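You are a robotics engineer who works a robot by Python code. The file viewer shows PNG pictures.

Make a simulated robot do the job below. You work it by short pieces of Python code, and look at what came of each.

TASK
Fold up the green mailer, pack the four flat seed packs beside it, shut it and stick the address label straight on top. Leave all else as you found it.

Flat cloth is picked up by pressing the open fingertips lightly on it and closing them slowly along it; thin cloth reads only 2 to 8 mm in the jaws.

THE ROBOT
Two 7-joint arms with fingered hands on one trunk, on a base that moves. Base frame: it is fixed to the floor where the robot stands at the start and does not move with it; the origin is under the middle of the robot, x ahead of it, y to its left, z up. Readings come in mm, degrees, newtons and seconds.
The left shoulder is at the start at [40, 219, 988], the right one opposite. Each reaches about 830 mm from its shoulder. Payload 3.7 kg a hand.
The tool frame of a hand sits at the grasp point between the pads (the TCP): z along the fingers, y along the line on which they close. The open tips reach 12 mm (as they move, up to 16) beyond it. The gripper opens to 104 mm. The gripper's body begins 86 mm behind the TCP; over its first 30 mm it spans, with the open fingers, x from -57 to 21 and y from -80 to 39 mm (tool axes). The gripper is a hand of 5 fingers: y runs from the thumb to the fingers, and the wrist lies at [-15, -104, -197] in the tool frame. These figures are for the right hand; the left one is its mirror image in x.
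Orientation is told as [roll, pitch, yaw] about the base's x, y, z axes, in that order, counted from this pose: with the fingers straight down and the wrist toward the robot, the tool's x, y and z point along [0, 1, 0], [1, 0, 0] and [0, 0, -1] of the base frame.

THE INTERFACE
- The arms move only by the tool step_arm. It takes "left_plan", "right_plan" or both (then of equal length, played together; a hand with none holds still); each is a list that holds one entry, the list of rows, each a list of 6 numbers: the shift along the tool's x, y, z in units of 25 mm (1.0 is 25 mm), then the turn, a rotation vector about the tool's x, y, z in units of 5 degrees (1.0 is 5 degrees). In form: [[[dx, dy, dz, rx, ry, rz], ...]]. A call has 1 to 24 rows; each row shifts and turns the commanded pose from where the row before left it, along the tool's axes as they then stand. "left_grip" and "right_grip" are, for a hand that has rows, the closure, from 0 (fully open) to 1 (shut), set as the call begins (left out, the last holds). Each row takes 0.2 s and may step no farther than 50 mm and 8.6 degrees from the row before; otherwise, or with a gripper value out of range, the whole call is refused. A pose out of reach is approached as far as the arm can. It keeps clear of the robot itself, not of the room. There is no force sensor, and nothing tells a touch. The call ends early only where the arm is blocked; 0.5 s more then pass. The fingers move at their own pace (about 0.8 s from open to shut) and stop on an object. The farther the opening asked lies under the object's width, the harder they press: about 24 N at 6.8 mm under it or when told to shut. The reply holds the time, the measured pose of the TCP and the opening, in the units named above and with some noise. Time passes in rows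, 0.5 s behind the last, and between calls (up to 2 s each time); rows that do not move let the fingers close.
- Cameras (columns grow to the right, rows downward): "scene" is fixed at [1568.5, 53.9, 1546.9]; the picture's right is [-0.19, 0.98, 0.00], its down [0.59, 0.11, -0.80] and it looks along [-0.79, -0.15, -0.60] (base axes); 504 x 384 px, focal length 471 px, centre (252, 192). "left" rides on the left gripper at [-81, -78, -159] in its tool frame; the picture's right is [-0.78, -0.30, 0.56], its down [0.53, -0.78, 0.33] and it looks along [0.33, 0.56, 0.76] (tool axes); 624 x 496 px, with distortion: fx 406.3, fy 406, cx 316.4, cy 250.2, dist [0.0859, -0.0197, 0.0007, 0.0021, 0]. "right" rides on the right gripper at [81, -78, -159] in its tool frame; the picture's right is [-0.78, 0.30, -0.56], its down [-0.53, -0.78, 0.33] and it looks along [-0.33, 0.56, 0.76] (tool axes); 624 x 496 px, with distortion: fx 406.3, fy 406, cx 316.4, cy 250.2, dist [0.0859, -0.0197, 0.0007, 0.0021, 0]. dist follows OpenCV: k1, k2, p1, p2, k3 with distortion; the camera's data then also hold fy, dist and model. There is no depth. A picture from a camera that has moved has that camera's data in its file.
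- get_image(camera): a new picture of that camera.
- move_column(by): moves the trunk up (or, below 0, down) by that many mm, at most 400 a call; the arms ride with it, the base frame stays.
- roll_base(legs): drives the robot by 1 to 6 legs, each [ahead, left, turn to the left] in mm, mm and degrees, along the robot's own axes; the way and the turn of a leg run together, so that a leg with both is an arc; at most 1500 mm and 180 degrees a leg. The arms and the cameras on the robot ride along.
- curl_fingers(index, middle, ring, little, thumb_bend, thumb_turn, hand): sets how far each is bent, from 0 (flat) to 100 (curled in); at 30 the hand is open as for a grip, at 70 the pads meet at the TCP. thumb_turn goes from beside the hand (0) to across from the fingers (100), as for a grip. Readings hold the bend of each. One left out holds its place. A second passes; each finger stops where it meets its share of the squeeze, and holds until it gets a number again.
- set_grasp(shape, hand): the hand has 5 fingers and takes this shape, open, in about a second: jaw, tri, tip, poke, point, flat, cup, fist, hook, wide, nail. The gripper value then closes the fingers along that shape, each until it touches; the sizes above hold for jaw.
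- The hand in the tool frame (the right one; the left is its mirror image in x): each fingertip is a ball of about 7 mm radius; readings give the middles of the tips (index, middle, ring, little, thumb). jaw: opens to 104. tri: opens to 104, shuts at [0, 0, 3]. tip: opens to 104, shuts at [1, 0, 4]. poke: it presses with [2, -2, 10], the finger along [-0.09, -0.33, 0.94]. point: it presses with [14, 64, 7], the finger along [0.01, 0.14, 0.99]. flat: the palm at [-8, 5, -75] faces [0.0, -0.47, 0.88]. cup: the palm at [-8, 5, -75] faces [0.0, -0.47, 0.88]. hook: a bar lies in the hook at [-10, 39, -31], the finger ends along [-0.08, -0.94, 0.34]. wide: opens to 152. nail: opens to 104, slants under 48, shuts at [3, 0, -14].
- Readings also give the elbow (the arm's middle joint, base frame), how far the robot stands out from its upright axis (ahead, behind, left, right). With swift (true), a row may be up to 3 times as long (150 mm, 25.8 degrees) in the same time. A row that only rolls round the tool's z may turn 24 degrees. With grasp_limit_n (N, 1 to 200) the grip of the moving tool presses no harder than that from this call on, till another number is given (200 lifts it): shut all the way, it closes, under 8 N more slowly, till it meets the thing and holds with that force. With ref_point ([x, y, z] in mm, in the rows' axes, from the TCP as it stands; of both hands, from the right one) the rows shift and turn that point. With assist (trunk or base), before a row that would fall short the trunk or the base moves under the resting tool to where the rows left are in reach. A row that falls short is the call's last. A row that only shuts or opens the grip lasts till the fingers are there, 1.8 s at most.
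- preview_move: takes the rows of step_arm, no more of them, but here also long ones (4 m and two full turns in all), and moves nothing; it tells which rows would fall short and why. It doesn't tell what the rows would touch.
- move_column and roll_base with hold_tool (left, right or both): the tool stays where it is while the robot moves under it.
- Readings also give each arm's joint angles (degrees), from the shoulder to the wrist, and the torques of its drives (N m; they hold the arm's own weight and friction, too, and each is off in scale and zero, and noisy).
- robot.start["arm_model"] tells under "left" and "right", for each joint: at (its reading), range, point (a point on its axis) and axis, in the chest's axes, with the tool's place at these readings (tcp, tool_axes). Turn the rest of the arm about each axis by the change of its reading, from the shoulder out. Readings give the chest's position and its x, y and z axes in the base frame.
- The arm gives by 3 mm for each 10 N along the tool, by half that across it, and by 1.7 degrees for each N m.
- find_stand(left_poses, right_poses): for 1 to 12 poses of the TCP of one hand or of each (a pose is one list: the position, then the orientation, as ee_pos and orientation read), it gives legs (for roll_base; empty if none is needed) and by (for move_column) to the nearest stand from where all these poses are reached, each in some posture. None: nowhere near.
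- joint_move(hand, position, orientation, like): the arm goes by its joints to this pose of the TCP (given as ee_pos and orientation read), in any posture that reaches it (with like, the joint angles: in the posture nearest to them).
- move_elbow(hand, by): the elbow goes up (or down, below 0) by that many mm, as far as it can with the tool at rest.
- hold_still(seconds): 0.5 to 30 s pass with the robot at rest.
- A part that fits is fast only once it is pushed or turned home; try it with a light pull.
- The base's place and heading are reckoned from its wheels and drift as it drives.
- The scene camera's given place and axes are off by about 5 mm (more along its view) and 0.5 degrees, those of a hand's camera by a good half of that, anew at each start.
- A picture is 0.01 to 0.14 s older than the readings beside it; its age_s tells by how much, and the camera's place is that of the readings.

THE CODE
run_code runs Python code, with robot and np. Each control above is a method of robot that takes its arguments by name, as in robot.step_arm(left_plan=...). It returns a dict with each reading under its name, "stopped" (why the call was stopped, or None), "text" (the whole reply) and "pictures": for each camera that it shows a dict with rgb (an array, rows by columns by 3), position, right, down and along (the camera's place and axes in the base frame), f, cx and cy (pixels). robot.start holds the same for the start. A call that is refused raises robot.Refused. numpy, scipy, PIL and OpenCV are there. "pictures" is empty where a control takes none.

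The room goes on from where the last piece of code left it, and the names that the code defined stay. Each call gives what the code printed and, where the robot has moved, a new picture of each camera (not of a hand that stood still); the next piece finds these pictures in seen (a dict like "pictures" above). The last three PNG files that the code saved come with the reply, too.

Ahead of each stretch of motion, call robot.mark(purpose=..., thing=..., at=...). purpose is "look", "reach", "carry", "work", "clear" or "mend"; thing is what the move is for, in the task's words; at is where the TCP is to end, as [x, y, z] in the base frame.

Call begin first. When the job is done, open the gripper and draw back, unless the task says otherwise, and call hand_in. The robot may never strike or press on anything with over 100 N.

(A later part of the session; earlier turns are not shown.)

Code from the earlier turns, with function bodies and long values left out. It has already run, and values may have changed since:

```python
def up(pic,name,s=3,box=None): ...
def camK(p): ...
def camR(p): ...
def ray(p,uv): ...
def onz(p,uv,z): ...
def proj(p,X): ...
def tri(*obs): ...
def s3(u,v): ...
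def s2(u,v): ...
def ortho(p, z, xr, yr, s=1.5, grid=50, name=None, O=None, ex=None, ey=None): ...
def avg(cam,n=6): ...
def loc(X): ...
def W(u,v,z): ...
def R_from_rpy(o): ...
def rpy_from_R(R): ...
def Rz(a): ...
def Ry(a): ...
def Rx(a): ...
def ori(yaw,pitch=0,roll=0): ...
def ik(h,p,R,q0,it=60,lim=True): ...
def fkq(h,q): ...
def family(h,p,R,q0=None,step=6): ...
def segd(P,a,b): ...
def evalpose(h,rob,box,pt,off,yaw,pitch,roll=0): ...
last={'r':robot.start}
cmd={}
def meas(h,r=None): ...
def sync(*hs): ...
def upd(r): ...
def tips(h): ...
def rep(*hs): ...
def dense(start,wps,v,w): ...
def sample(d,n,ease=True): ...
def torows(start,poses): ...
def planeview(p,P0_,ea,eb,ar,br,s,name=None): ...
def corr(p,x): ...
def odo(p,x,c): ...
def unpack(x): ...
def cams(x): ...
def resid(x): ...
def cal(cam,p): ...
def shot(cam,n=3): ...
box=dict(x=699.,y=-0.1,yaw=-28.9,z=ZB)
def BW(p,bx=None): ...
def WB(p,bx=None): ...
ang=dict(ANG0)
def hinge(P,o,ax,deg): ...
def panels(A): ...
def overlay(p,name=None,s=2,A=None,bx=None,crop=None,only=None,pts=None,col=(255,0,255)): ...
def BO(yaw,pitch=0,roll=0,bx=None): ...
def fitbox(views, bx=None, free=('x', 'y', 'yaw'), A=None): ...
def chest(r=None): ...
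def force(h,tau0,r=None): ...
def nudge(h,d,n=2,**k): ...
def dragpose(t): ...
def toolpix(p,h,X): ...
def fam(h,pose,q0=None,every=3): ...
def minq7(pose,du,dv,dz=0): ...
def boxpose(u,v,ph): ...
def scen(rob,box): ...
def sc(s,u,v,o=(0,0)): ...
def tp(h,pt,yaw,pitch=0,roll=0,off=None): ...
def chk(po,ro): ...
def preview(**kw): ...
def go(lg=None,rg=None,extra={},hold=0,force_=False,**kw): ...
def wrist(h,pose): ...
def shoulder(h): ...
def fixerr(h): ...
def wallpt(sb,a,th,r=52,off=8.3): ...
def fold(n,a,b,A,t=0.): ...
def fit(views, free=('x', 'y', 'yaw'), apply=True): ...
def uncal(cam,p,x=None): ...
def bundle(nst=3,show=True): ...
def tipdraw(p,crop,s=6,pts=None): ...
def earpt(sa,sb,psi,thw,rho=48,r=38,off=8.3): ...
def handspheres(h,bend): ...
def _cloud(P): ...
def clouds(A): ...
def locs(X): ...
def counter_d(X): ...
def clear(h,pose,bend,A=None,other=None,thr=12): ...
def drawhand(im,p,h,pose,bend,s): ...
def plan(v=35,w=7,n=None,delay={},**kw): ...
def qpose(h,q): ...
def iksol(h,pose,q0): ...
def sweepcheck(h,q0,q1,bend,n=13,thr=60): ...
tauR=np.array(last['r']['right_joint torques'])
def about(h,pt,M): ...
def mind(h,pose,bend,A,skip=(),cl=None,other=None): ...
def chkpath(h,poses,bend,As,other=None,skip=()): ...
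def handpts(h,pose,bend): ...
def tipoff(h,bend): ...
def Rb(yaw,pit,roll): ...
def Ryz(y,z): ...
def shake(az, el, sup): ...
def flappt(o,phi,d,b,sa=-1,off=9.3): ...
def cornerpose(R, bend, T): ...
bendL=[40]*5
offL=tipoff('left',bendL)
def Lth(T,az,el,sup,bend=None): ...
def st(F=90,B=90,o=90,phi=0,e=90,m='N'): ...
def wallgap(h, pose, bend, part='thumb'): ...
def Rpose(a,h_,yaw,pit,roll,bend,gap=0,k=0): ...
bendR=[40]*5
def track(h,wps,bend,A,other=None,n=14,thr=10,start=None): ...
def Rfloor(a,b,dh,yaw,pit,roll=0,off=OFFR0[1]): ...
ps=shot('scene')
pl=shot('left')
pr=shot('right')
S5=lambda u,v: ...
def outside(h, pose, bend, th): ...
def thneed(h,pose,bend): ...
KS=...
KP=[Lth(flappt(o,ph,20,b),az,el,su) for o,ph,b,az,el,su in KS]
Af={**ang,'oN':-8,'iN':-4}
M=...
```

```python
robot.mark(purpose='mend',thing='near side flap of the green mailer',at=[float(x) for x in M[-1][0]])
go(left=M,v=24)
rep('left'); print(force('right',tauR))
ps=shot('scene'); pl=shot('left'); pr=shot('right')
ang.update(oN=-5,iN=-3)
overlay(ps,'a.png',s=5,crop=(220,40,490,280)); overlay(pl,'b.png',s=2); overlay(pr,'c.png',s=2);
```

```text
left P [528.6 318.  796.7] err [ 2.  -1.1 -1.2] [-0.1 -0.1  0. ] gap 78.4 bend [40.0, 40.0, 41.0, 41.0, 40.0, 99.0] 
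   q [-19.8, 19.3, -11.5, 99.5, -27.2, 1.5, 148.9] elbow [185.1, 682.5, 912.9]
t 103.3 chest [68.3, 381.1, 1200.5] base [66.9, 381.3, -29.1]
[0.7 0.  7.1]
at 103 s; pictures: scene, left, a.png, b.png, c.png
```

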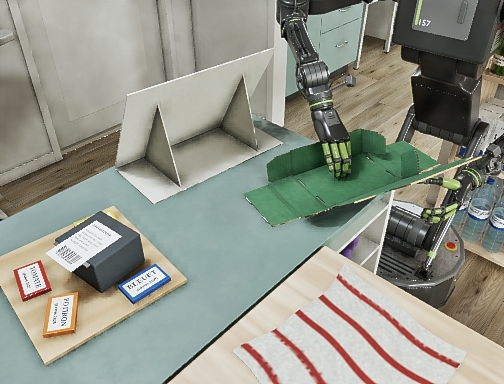

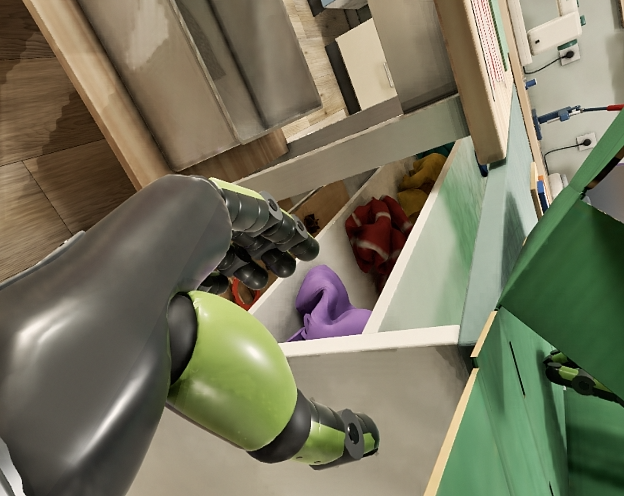

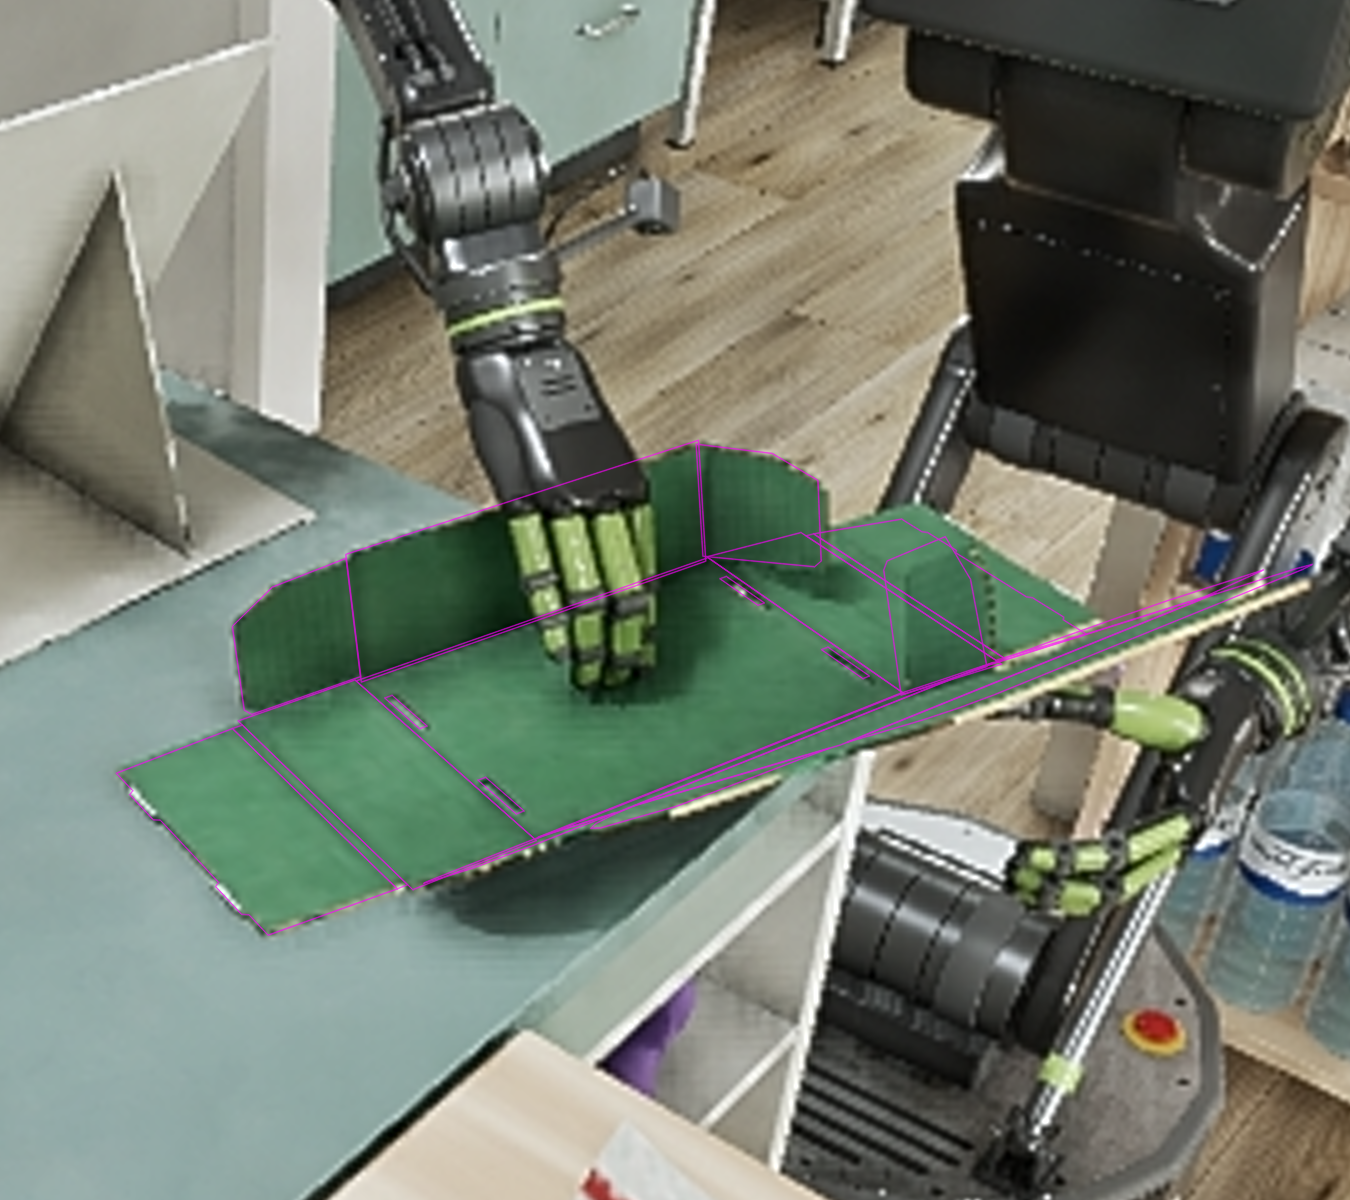

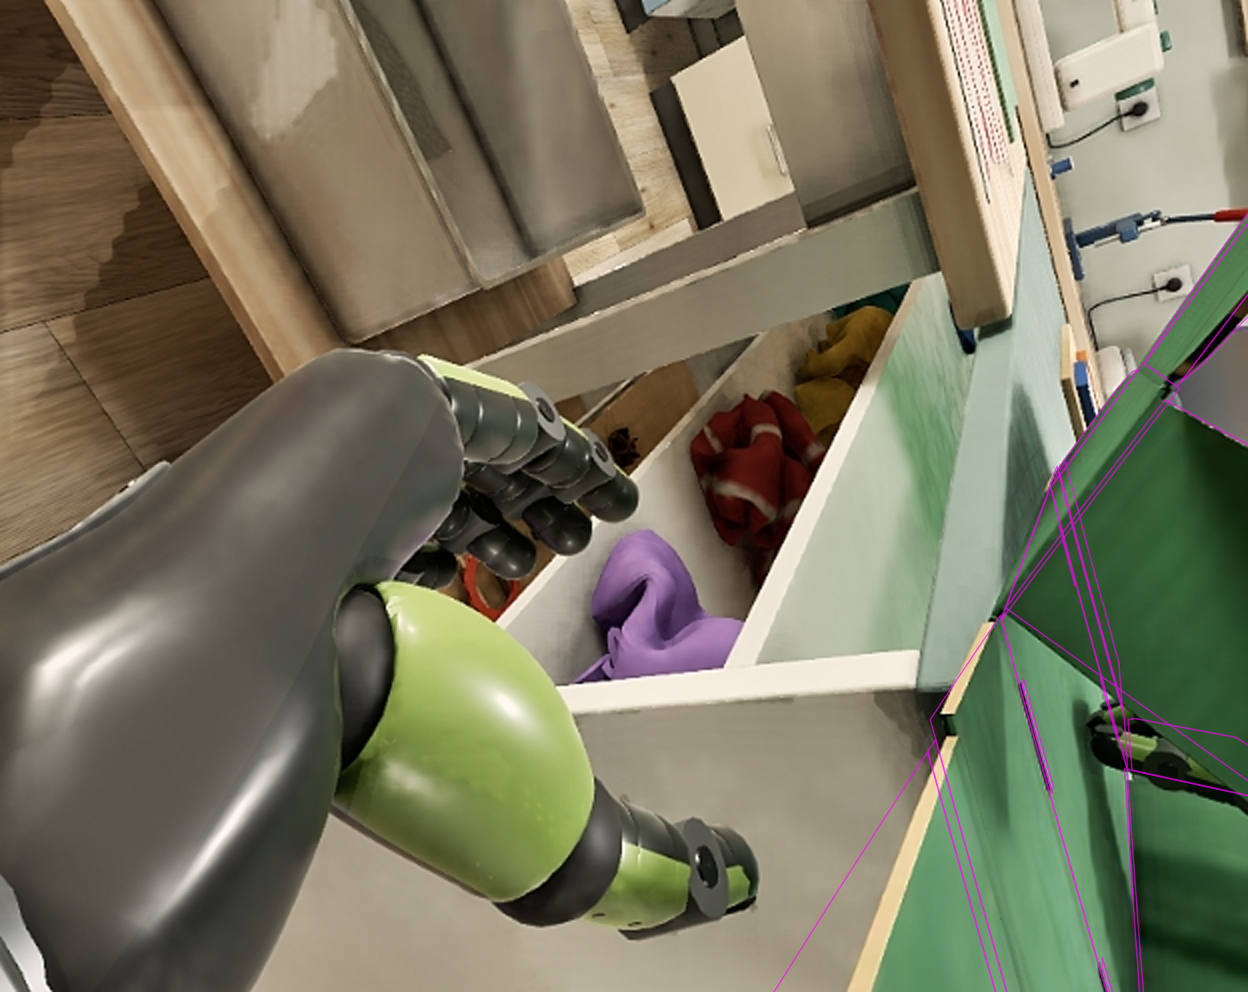

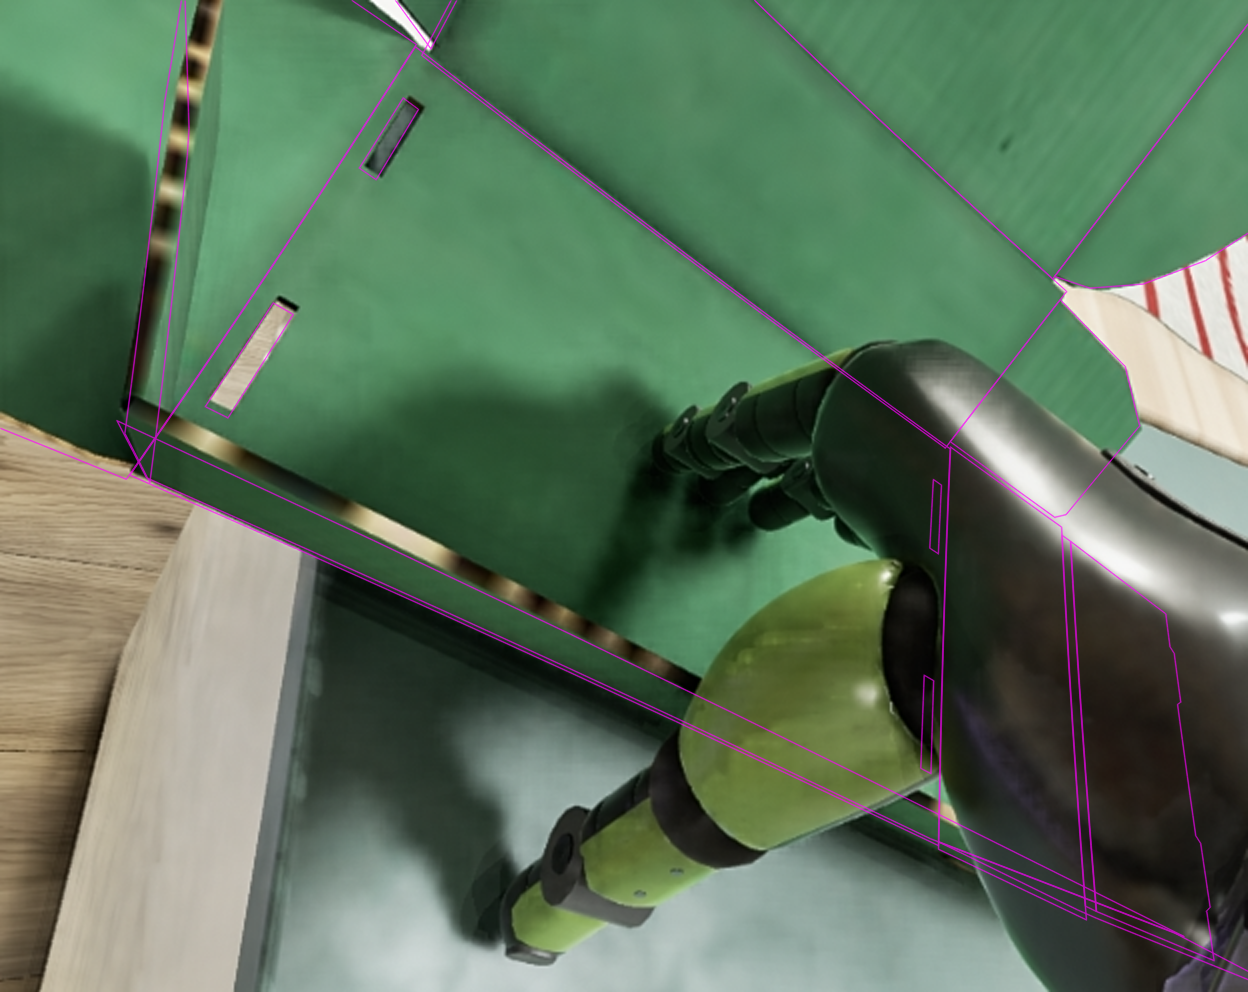

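```python
print((proj(pl,np.array([W(-250.,140,860.7),W(0,126,860.7),W(-250.,140,835)]))+.5)*2)
print(WB(onz(pl,s2(950,688),860.7)),WB(onz(pl,s2(975,450),860.7)))
for po in KP[1:5]: print(clear('left',po,bendL,{**ang,'oN':90,'B':90},thr=30)[-2:], WB(po[0]+offL@po[1].T).round()[:4].tolist())
```

```text
[[1001.1  666.8]
 [1014.5  364.2]
 [ 901.4  675. ]]
[-176.4   77.7   -2.6] [-67.1 114.6  -2.6]
[] [[-152.0, 122.0, 6.0], [-157.0, 112.0, -7.0], [-165.0, 105.0, -21.0], [-186.0, 105.0, -31.0]]
['thumb2~dN 24'] [[-134.0, 116.0, 18.0], [-140.0, 106.0, 6.0], [-149.0, 98.0, -7.0], [-170.0, 97.0, -16.0]]
['ring3~eBN 22', 'thumb2~dN 12'] [[-119.0, 114.0, 26.0], [-125.0, 104.0, 14.0], [-134.0, 96.0, 1.0], [-155.0, 95.0, -8.0]]
['thumb2~dN 14', 'ring3~counter 27'] [[-104.0, 109.0, 40.0], [-109.0, 100.0, 26.0], [-117.0, 94.0, 12.0], [-137.0, 94.0, 2.0]]
at 103 s; pictures: none, as the robot has not moved
```

```python
robot.mark(purpose='work',thing='near side wall of the green mailer',at=[float(x) for x in KP[3][0]])
go(left=KP[:4],v=26)
rep('left'); print(force('right',tauR),WB(tips('left')).round())
ps=shot('scene'); pl=shot('left'); pr=shot('right')
ang.update(oN=64,rN=15,iN=16,F=76,B=43)
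overlay(ps,'a.png',s=5,crop=(220,40,490,280)); overlay(pl,'b.png',s=2); overlay(pr,'c.png',s=2);
```

```text
left P [550.2 274.1 916.5] err [ 1.3 -1.3 -0.8] [ 0.1 -0.2 -0.1] gap 77.9 bend [40.0, 40.0, 41.0, 41.0, 40.0, 98.0] 
   q [-4.4, 35.2, -21.0, 122.9, 13.8, -39.4, 148.4] elbow [294.0, 709.4, 937.0]
t 105.2 chest [69.4, 382.1, 1199.9] base [66.9, 381.3, -29.1]
[1.3 0.1 7.5] [[-118.  115.   24.]
 [-124.  105.   13.]
 [-134.   97.    1.]
 [-150.   95.  -10.]
 [-152.   57.   88.]]
at 105 s; pictures: scene, left, a.png, b.png, c.png
```

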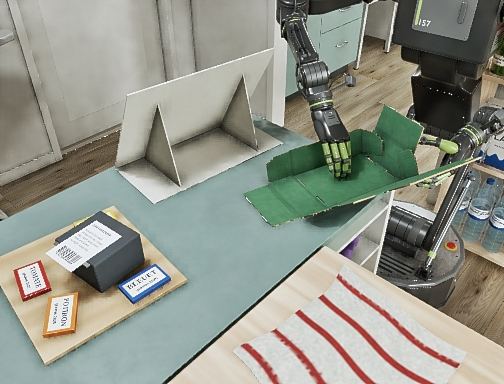

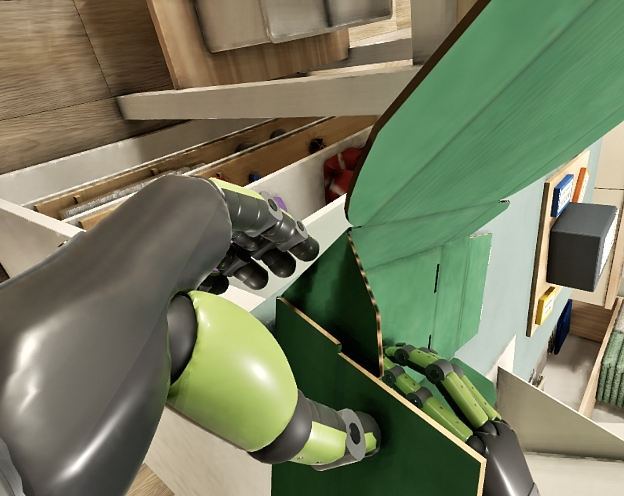

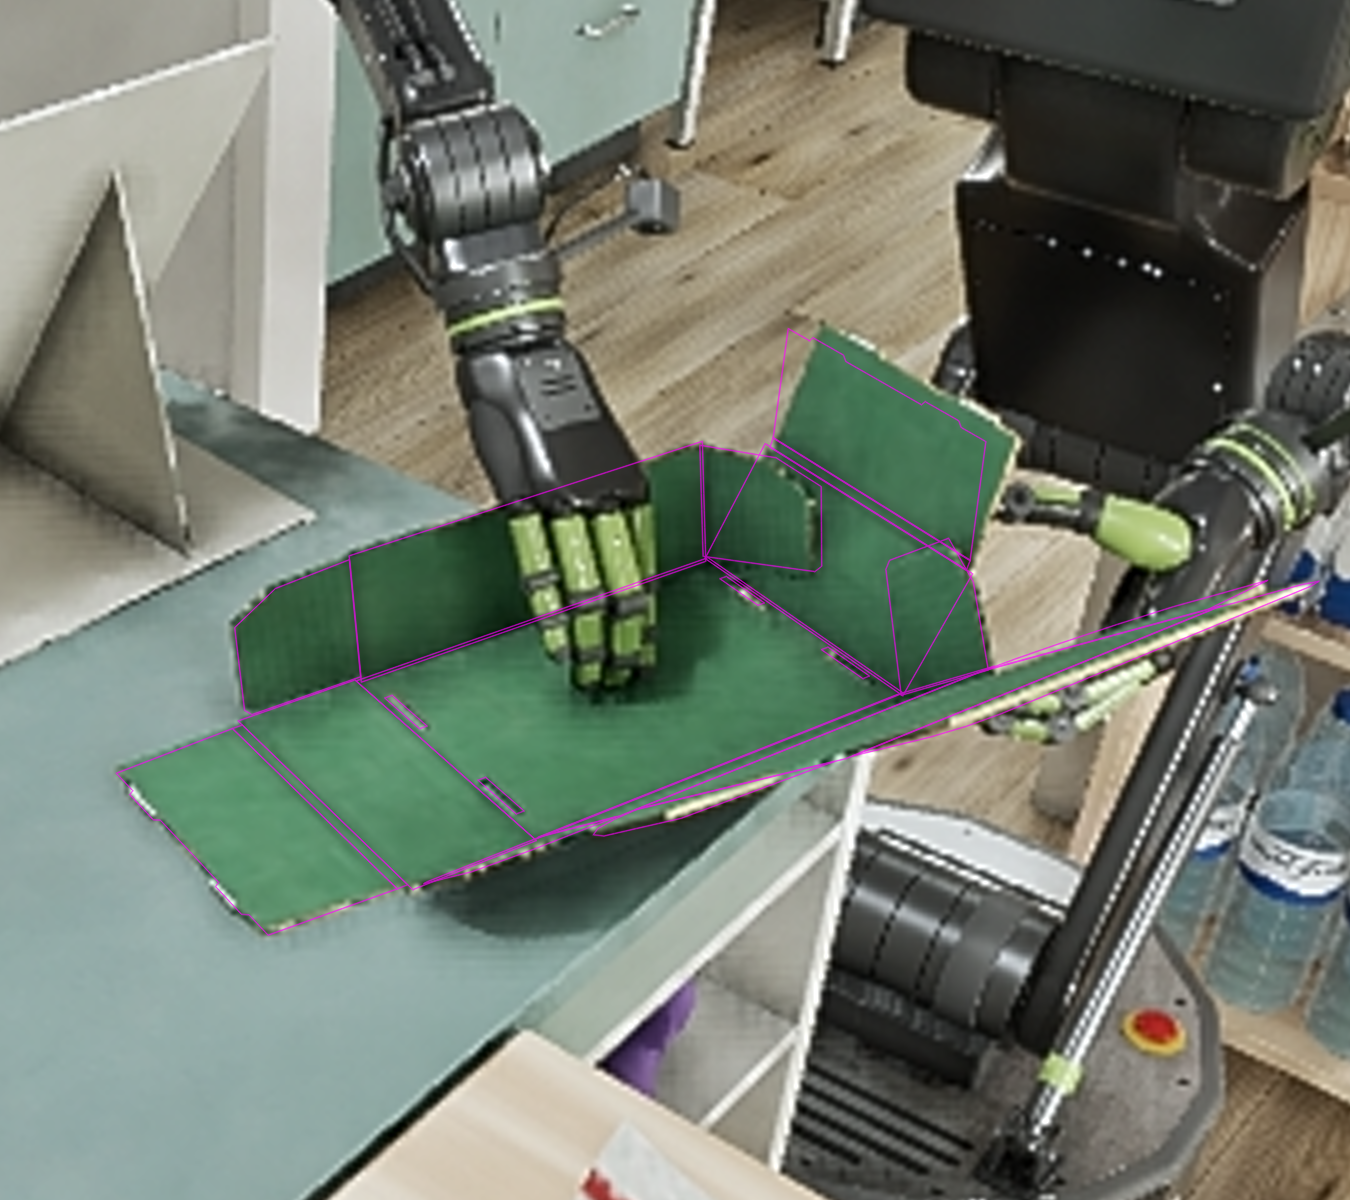

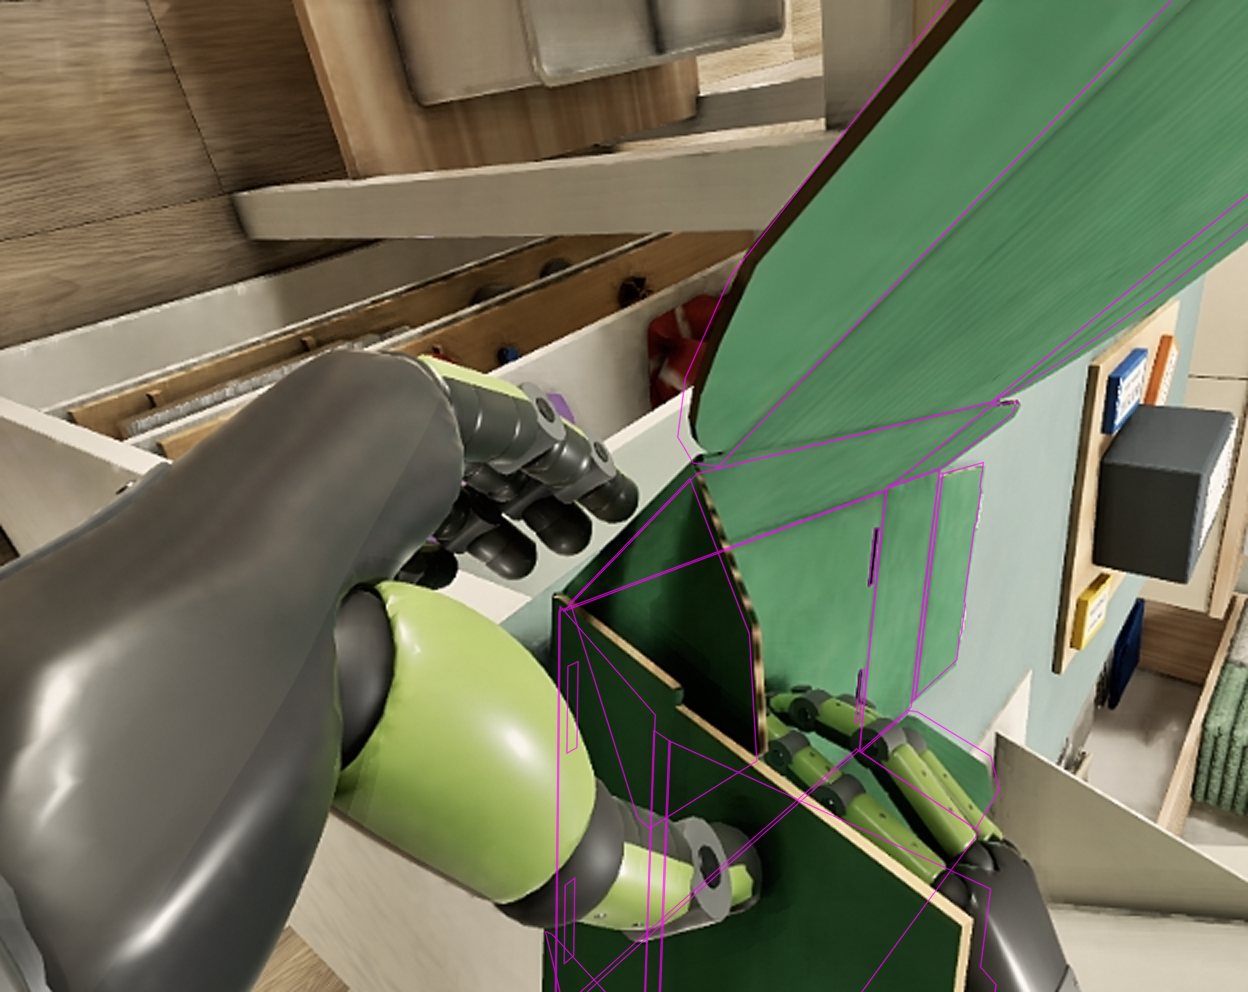

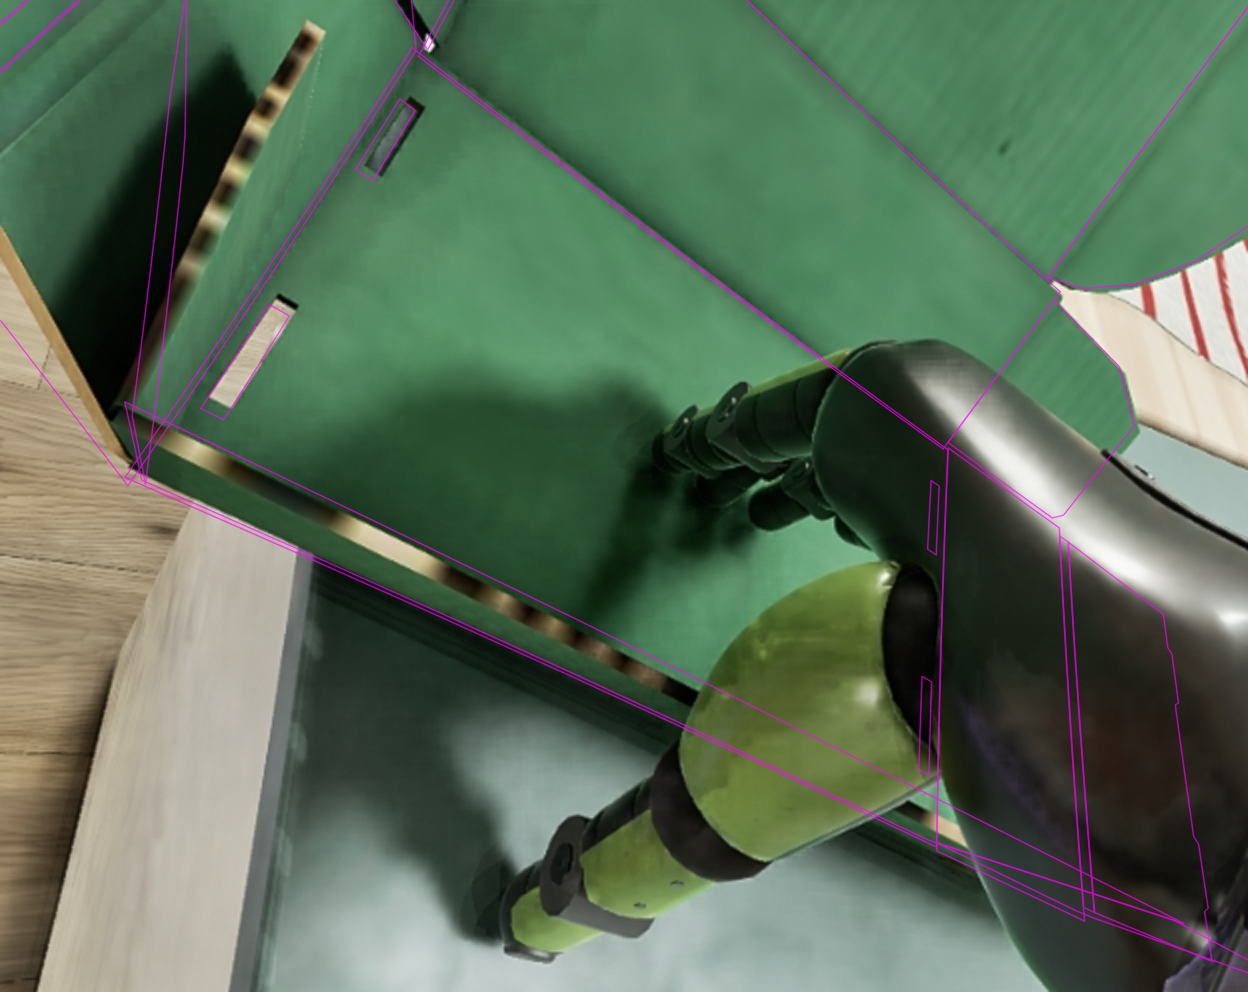

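```python
fit([(pr,[('base',-108.7,54,s2(416,102)),('base',-108.7,24,s2(372,172)),('base',-108.7,-24,s2(288,301)),('base',-108.7,-54,s2(220,408)),('B',104.3,143,s2(1055,279)),('e',-180.8,-124,s2(316,27)),('F',-112.6,-141.5,s2(120,412))]),
     (pl,[('o',-184.3,74.5,s2(677,690)),('i',-256.8,67.8,s2(968,920)),('e',-180.8,124,s2(763,752)),('e',-156,137,s2(757,630)),('e',-112.6,139.5,s2(700,472)),('base',108.7,54,s2(877,529)),('base',108.7,24,s2(873,586))]),
     (ps,[('i',256.8,-67.8,S5(118,773)),('i',256.8,67.8,S5(264,932)),('i',-256.8,-67.8,S5(823,323)),('i',-256.8,67.8,S5(1021,441))])],free=('x','y','yaw','B','eBN','F','eFN','oN','iN'),apply=True)
print(ang['rN']+ang['iN'])
sync('left')
K2=[Lth((-142,45,91),-31,0,39),Lth((-135,29,93),-31,0,28),Lth((-131,15,93),-30,0,20)]
for po in K2: print(thneed('left',po,bendL))
```

```text
res [ 0.7 -0.1  1.1 -0.9  0.5  0.3  1.  -2.6 -0.9  1.6 -1.2  3.1 -0.7 -0.7  0.5  1.6 -0.6 -0.5  0.   1.2  0.3 -0.3 -0.9 -0.1  0.5 -1.1 -0.6 -1.7 -0.8  0.1 -0.4
  0.9 -1.  -0.2 -1.2 -1.2]
{'x': 577.1, 'y': 112.5, 'yaw': -50.3, 'B': 45.2, 'eBN': 74.8, 'F': 73.4, 'eFN': 83.0, 'oN': 68.6, 'iN': -7.1} local [-159.8   41.7] -21.5
7.884656437853864
(np.float64(58.0), (np.str_('middle3'), array([-107.,  100.,   25.])))
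(np.float64(75.0), (np.str_('middle3'), array([-95.,  93.,  40.])))
(np.float64(87.5), (np.str_('ring3'), array([-94.,  84.,  35.])))
at 105 s; pictures: none, as the robot has not moved
```

```python
robot.mark(purpose='work',thing='back wall and near side wall of the green mailer',at=[float(x) for x in K2[-1][0]])
go(left=K2,v=14,w=4.5)
rep('left','right'); print(force('right',tauR),WB(tips('left')).round())
ps=shot('scene'); pl=shot('left'); pr=shot('right')
ang.update(oN=83,rN=5,iN=5,F=74,B=87,eBN=89,eFN=88)
overlay(ps,'a.png',s=5,crop=(220,40,490,280)); overlay(pl,'b.png',s=2); overlay(pr,'c.png',s=2);
```

```text
left P [549.4 234.8 939.9] err [ 2.   0.6 -0.5] [0.2 0.  0.3] gap 76.6 bend [40.0, 41.0, 40.0, 41.0, 41.0, 99.0] 
   q [-4.2, 23.5, -22.9, 119.2, -11.3, -31.0, 137.2] elbow [263.1, 660.0, 904.7]
right P [523.1  75.3 873.3] err [-0.6 -1.1  4.6] [ 0.1 -0.9 -0.6] gap 98.6 bend [30.0, 30.0, 30.0, 30.0, 33.0, 97.0] 
   q [81.8, 28.6, -101.4, 79.1, 96.9, -37.9, -18.8] elbow [181.1, -82.6, 1156.5]
t 107.2 chest [70.0, 381.0, 1201.0] base [66.9, 381.3, -29.1]
[ 4.4 -1.5  6. ] [[ -86.   94.   66.]
 [ -90.   89.   51.]
 [ -95.   87.   35.]
 [-109.   90.   21.]
 [-131.   16.   92.]]
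at 107 s; pictures: scene, left, a.png, b.png, c.png
```

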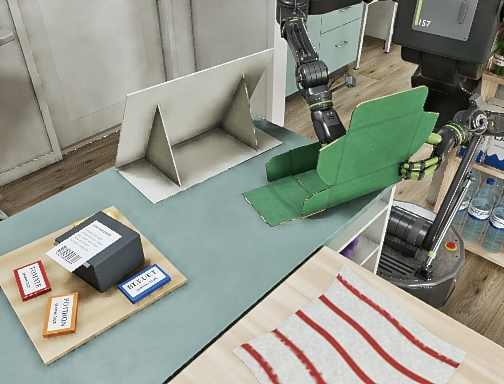

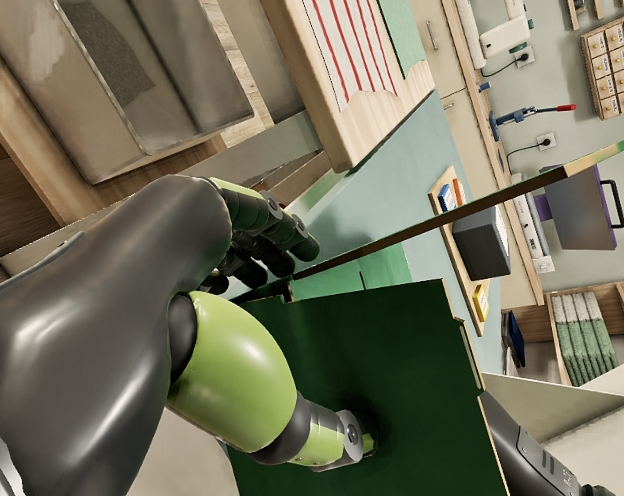

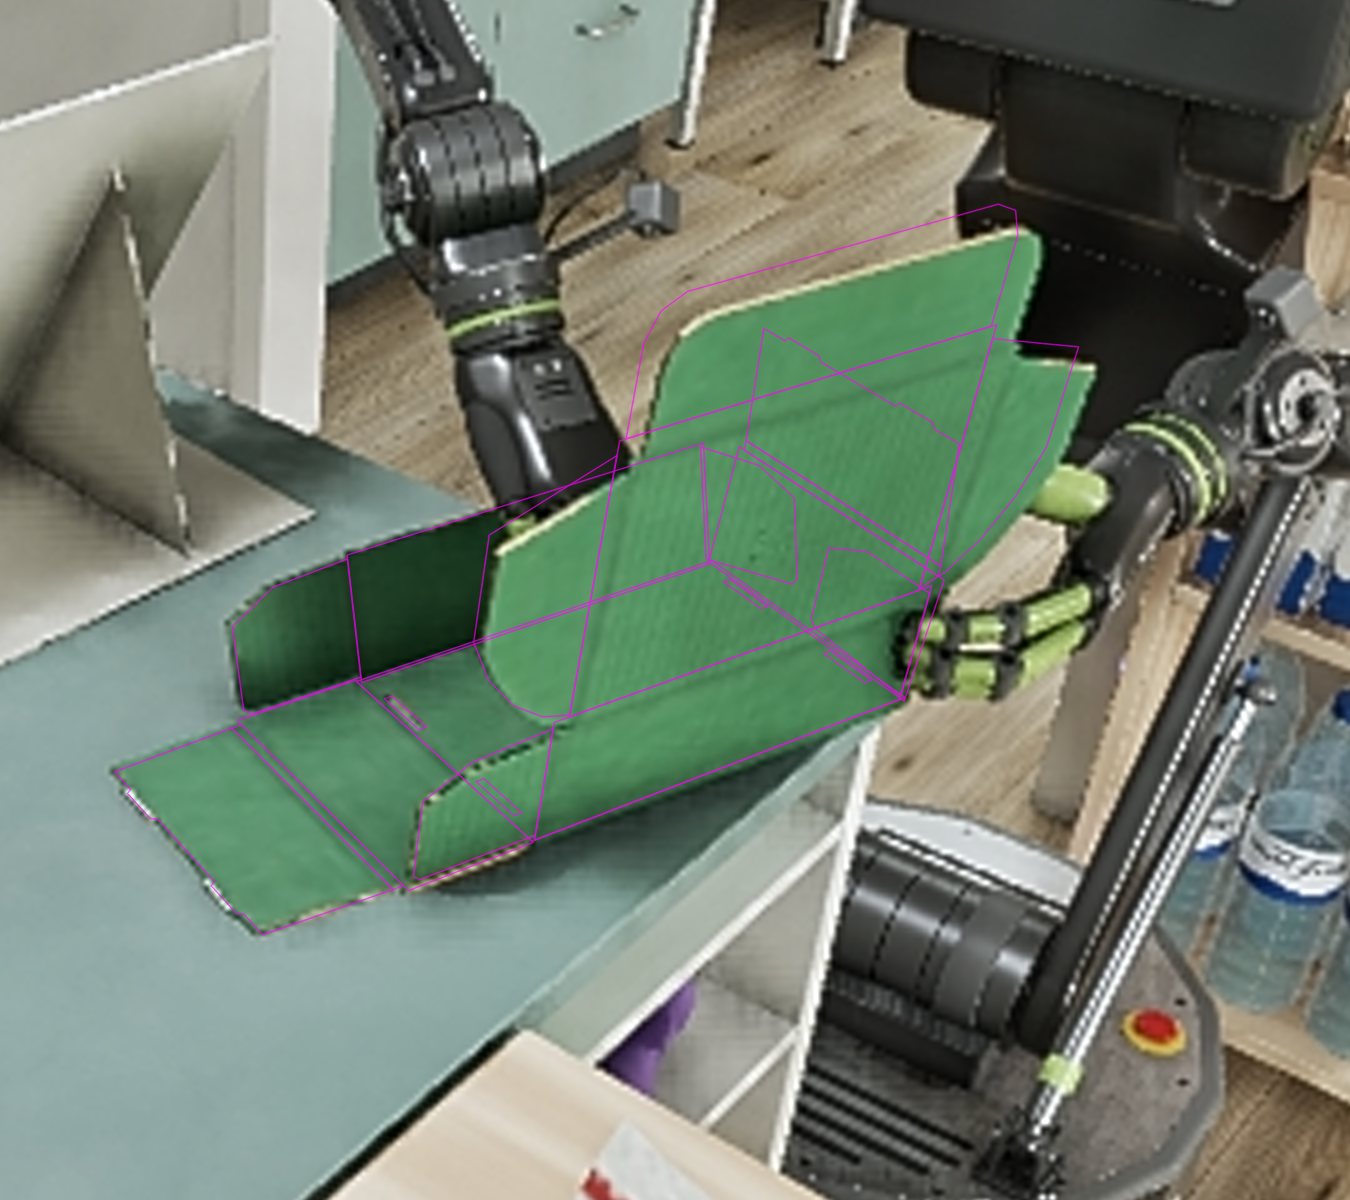

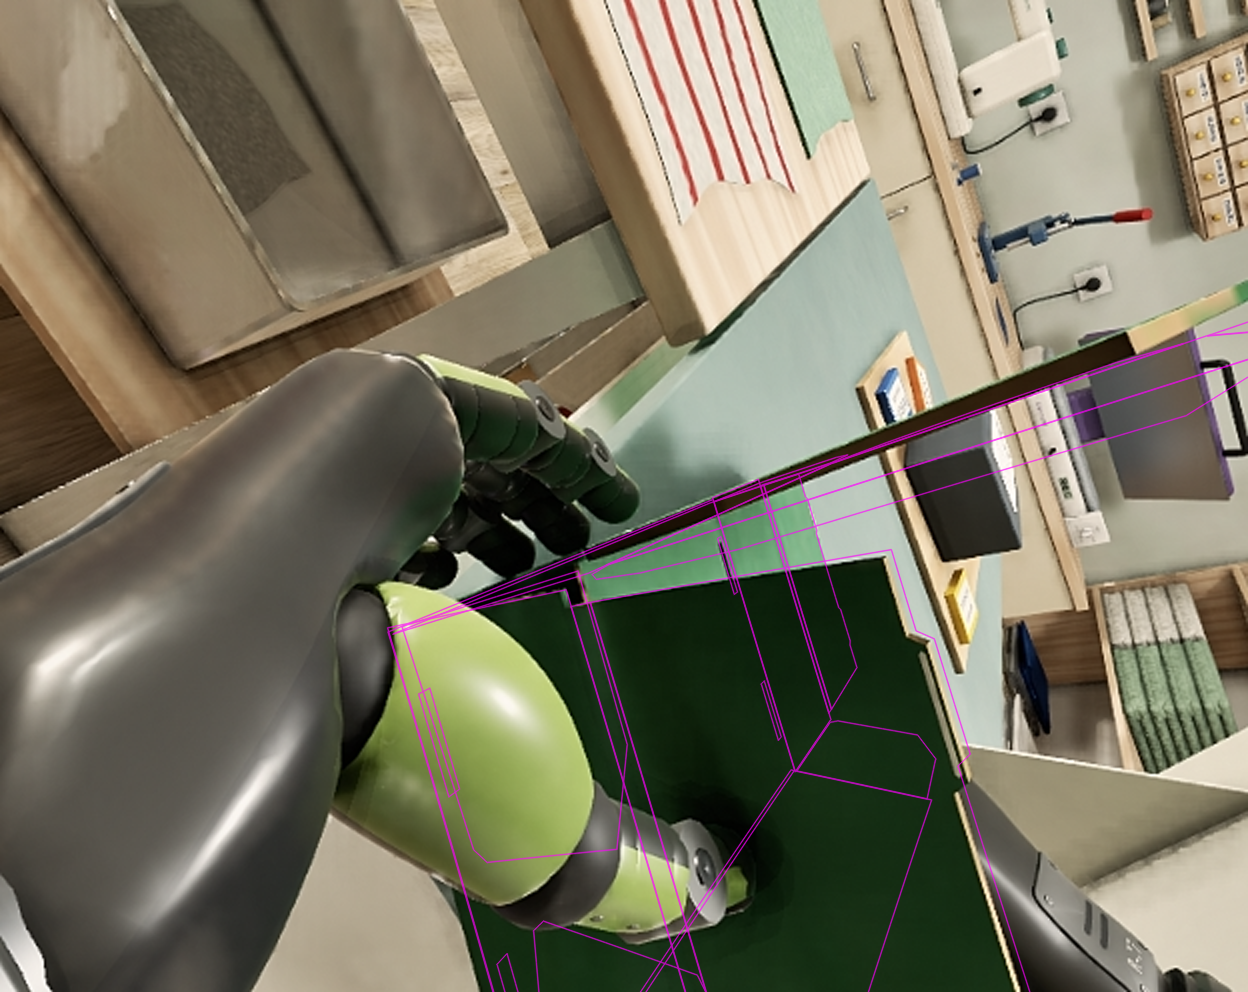

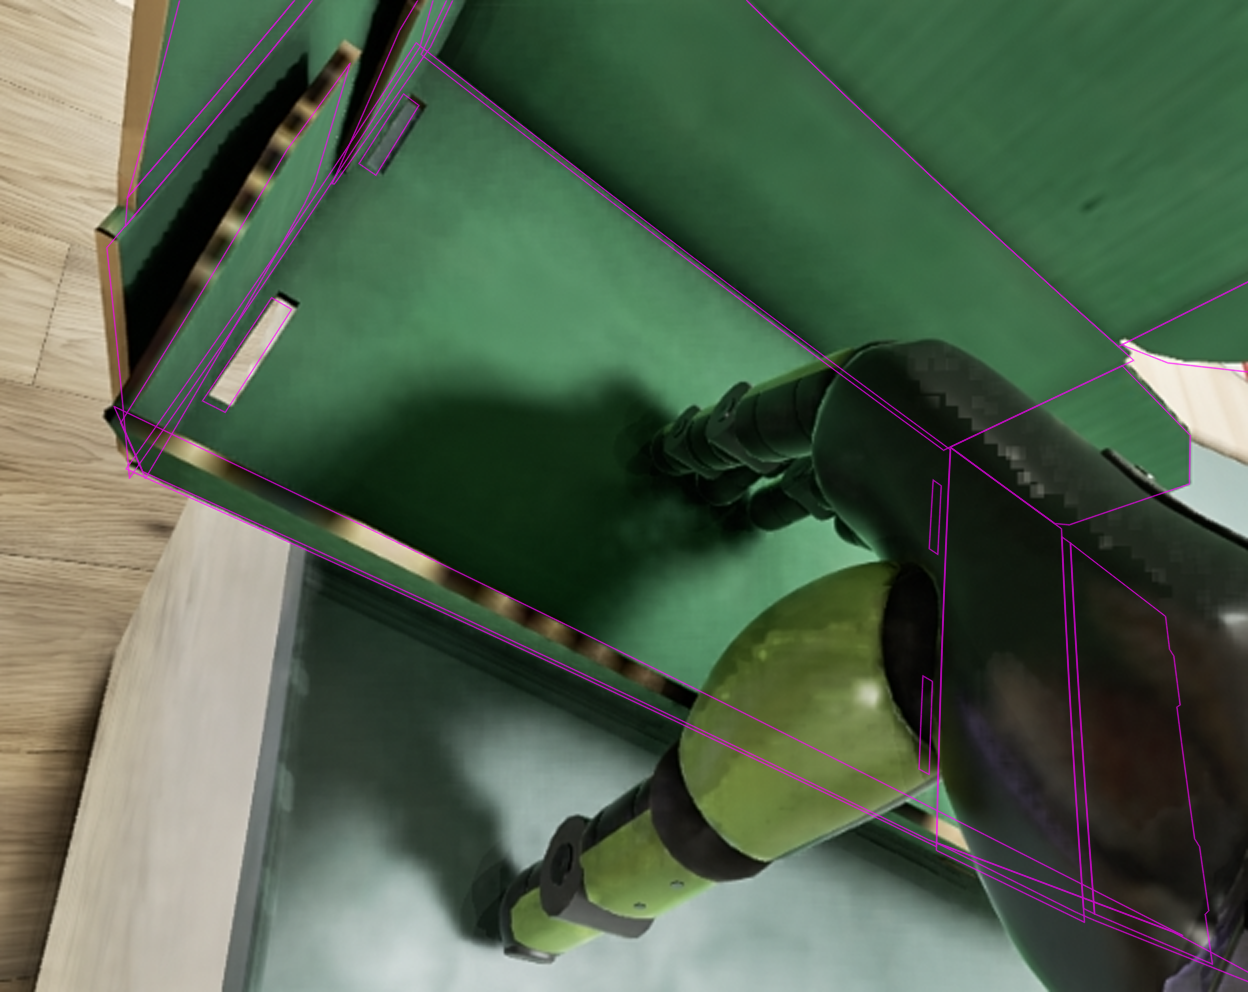

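```python
ang.update(B=86,lid=-3)
print(WB(tips('right')).round(1))
P0=Rpose(-20,8.8,84,3,0,bendR,gap=7); print(WB(P0[0]+tipoff('right',bendR)@P0[1].T).round(1),wallgap('right',P0,bendR))
P0c=(P0[0]+[0,0,-6],P0[1])
Lp=(cmd['left'][0]+Rz(box['yaw'])@[0,-1.5,0],cmd['left'][1])
robot.mark(purpose='work',thing='front wall of the green mailer',at=[float(x) for x in P0[0]])
go(right=[P0c],left=[Lp],rg=0.26,n=5)
rep('left','right'); print(force('right',tauR),WB(tips('left')).round(),WB(tips('right')).round(1),np.array(last['r']['right_fingertips']))
ps=shot('scene'); pl=shot('left'); pr=shot('right')
ang.update(F=85,B=88)
overlay(ps,'a.png',s=5,crop=(220,40,490,280)); overlay(pl,'b.png',s=2); overlay(pr,'c.png',s=2);
```

```text
[[  -7.    -6.4    6.8]
 [  10.4   -6.6    6.9]
 [  27.4   -8.6    9.8]
 [  42.   -12.2   28.8]
 [ -10.9 -125.3    7.7]]
[[-20.   -1.4   8.8]
 [ -3.   -2.7   8.3]
 [ 14.   -3.2  12.2]
 [ 28.3  -5.3  29.8]
 [-23.6 -92.8  14.6]] (np.float64(7.017064313501262), array([-28.6, -93.3,  73.7]))
left P [547.5 234.  939.1] err [ 1.3  0.8 -1.3] [ 0.3 -0.   0.4] gap 72.3 bend [44.0, 42.0, 40.0, 44.0, 41.0, 99.0] 
   q [-4.3, 23.1, -22.9, 119.4, -11.6, -31.2, 137.0] elbow [261.3, 660.1, 907.6]
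right P [527.3  94.7 875.2] err [-2.1 -2.6  1.8] [-0.1 -0.3 -0.1] gap 38.2 bend [61.0, 56.0, 56.0, 57.0, 54.0, 100.0] 
   q [84.6, 25.0, -104.9, 79.4, 94.7, -38.4, -11.4] elbow [195.0, -73.2, 1168.8]
t 108.7 chest [70.1, 380.6, 1201.0] base [66.8, 381.3, -29.1]
[-0.6 -3.7  3.4] [[ -89.   88.   67.]
 [ -92.   85.   51.]
 [ -95.   86.   35.]
 [-111.   84.   21.]
 [-129.   17.   91.]] [[-22.2 -29.    7.4]
 [ -4.8 -25.4   7.2]
 [ 13.  -27.2  10.5]
 [ 26.4 -28.3  22.6]
 [-19.8 -76.9  10. ]] [[  6.3  20.3   3.5]
 [-10.6  25.8   3.5]
 [-28.5  25.7   0.2]
 [-42.   25.4 -11.8]
 [ -1.2 -27.1   3.2]]
at 109 s; pictures: scene, right, left, a.png, b.png, c.png
```

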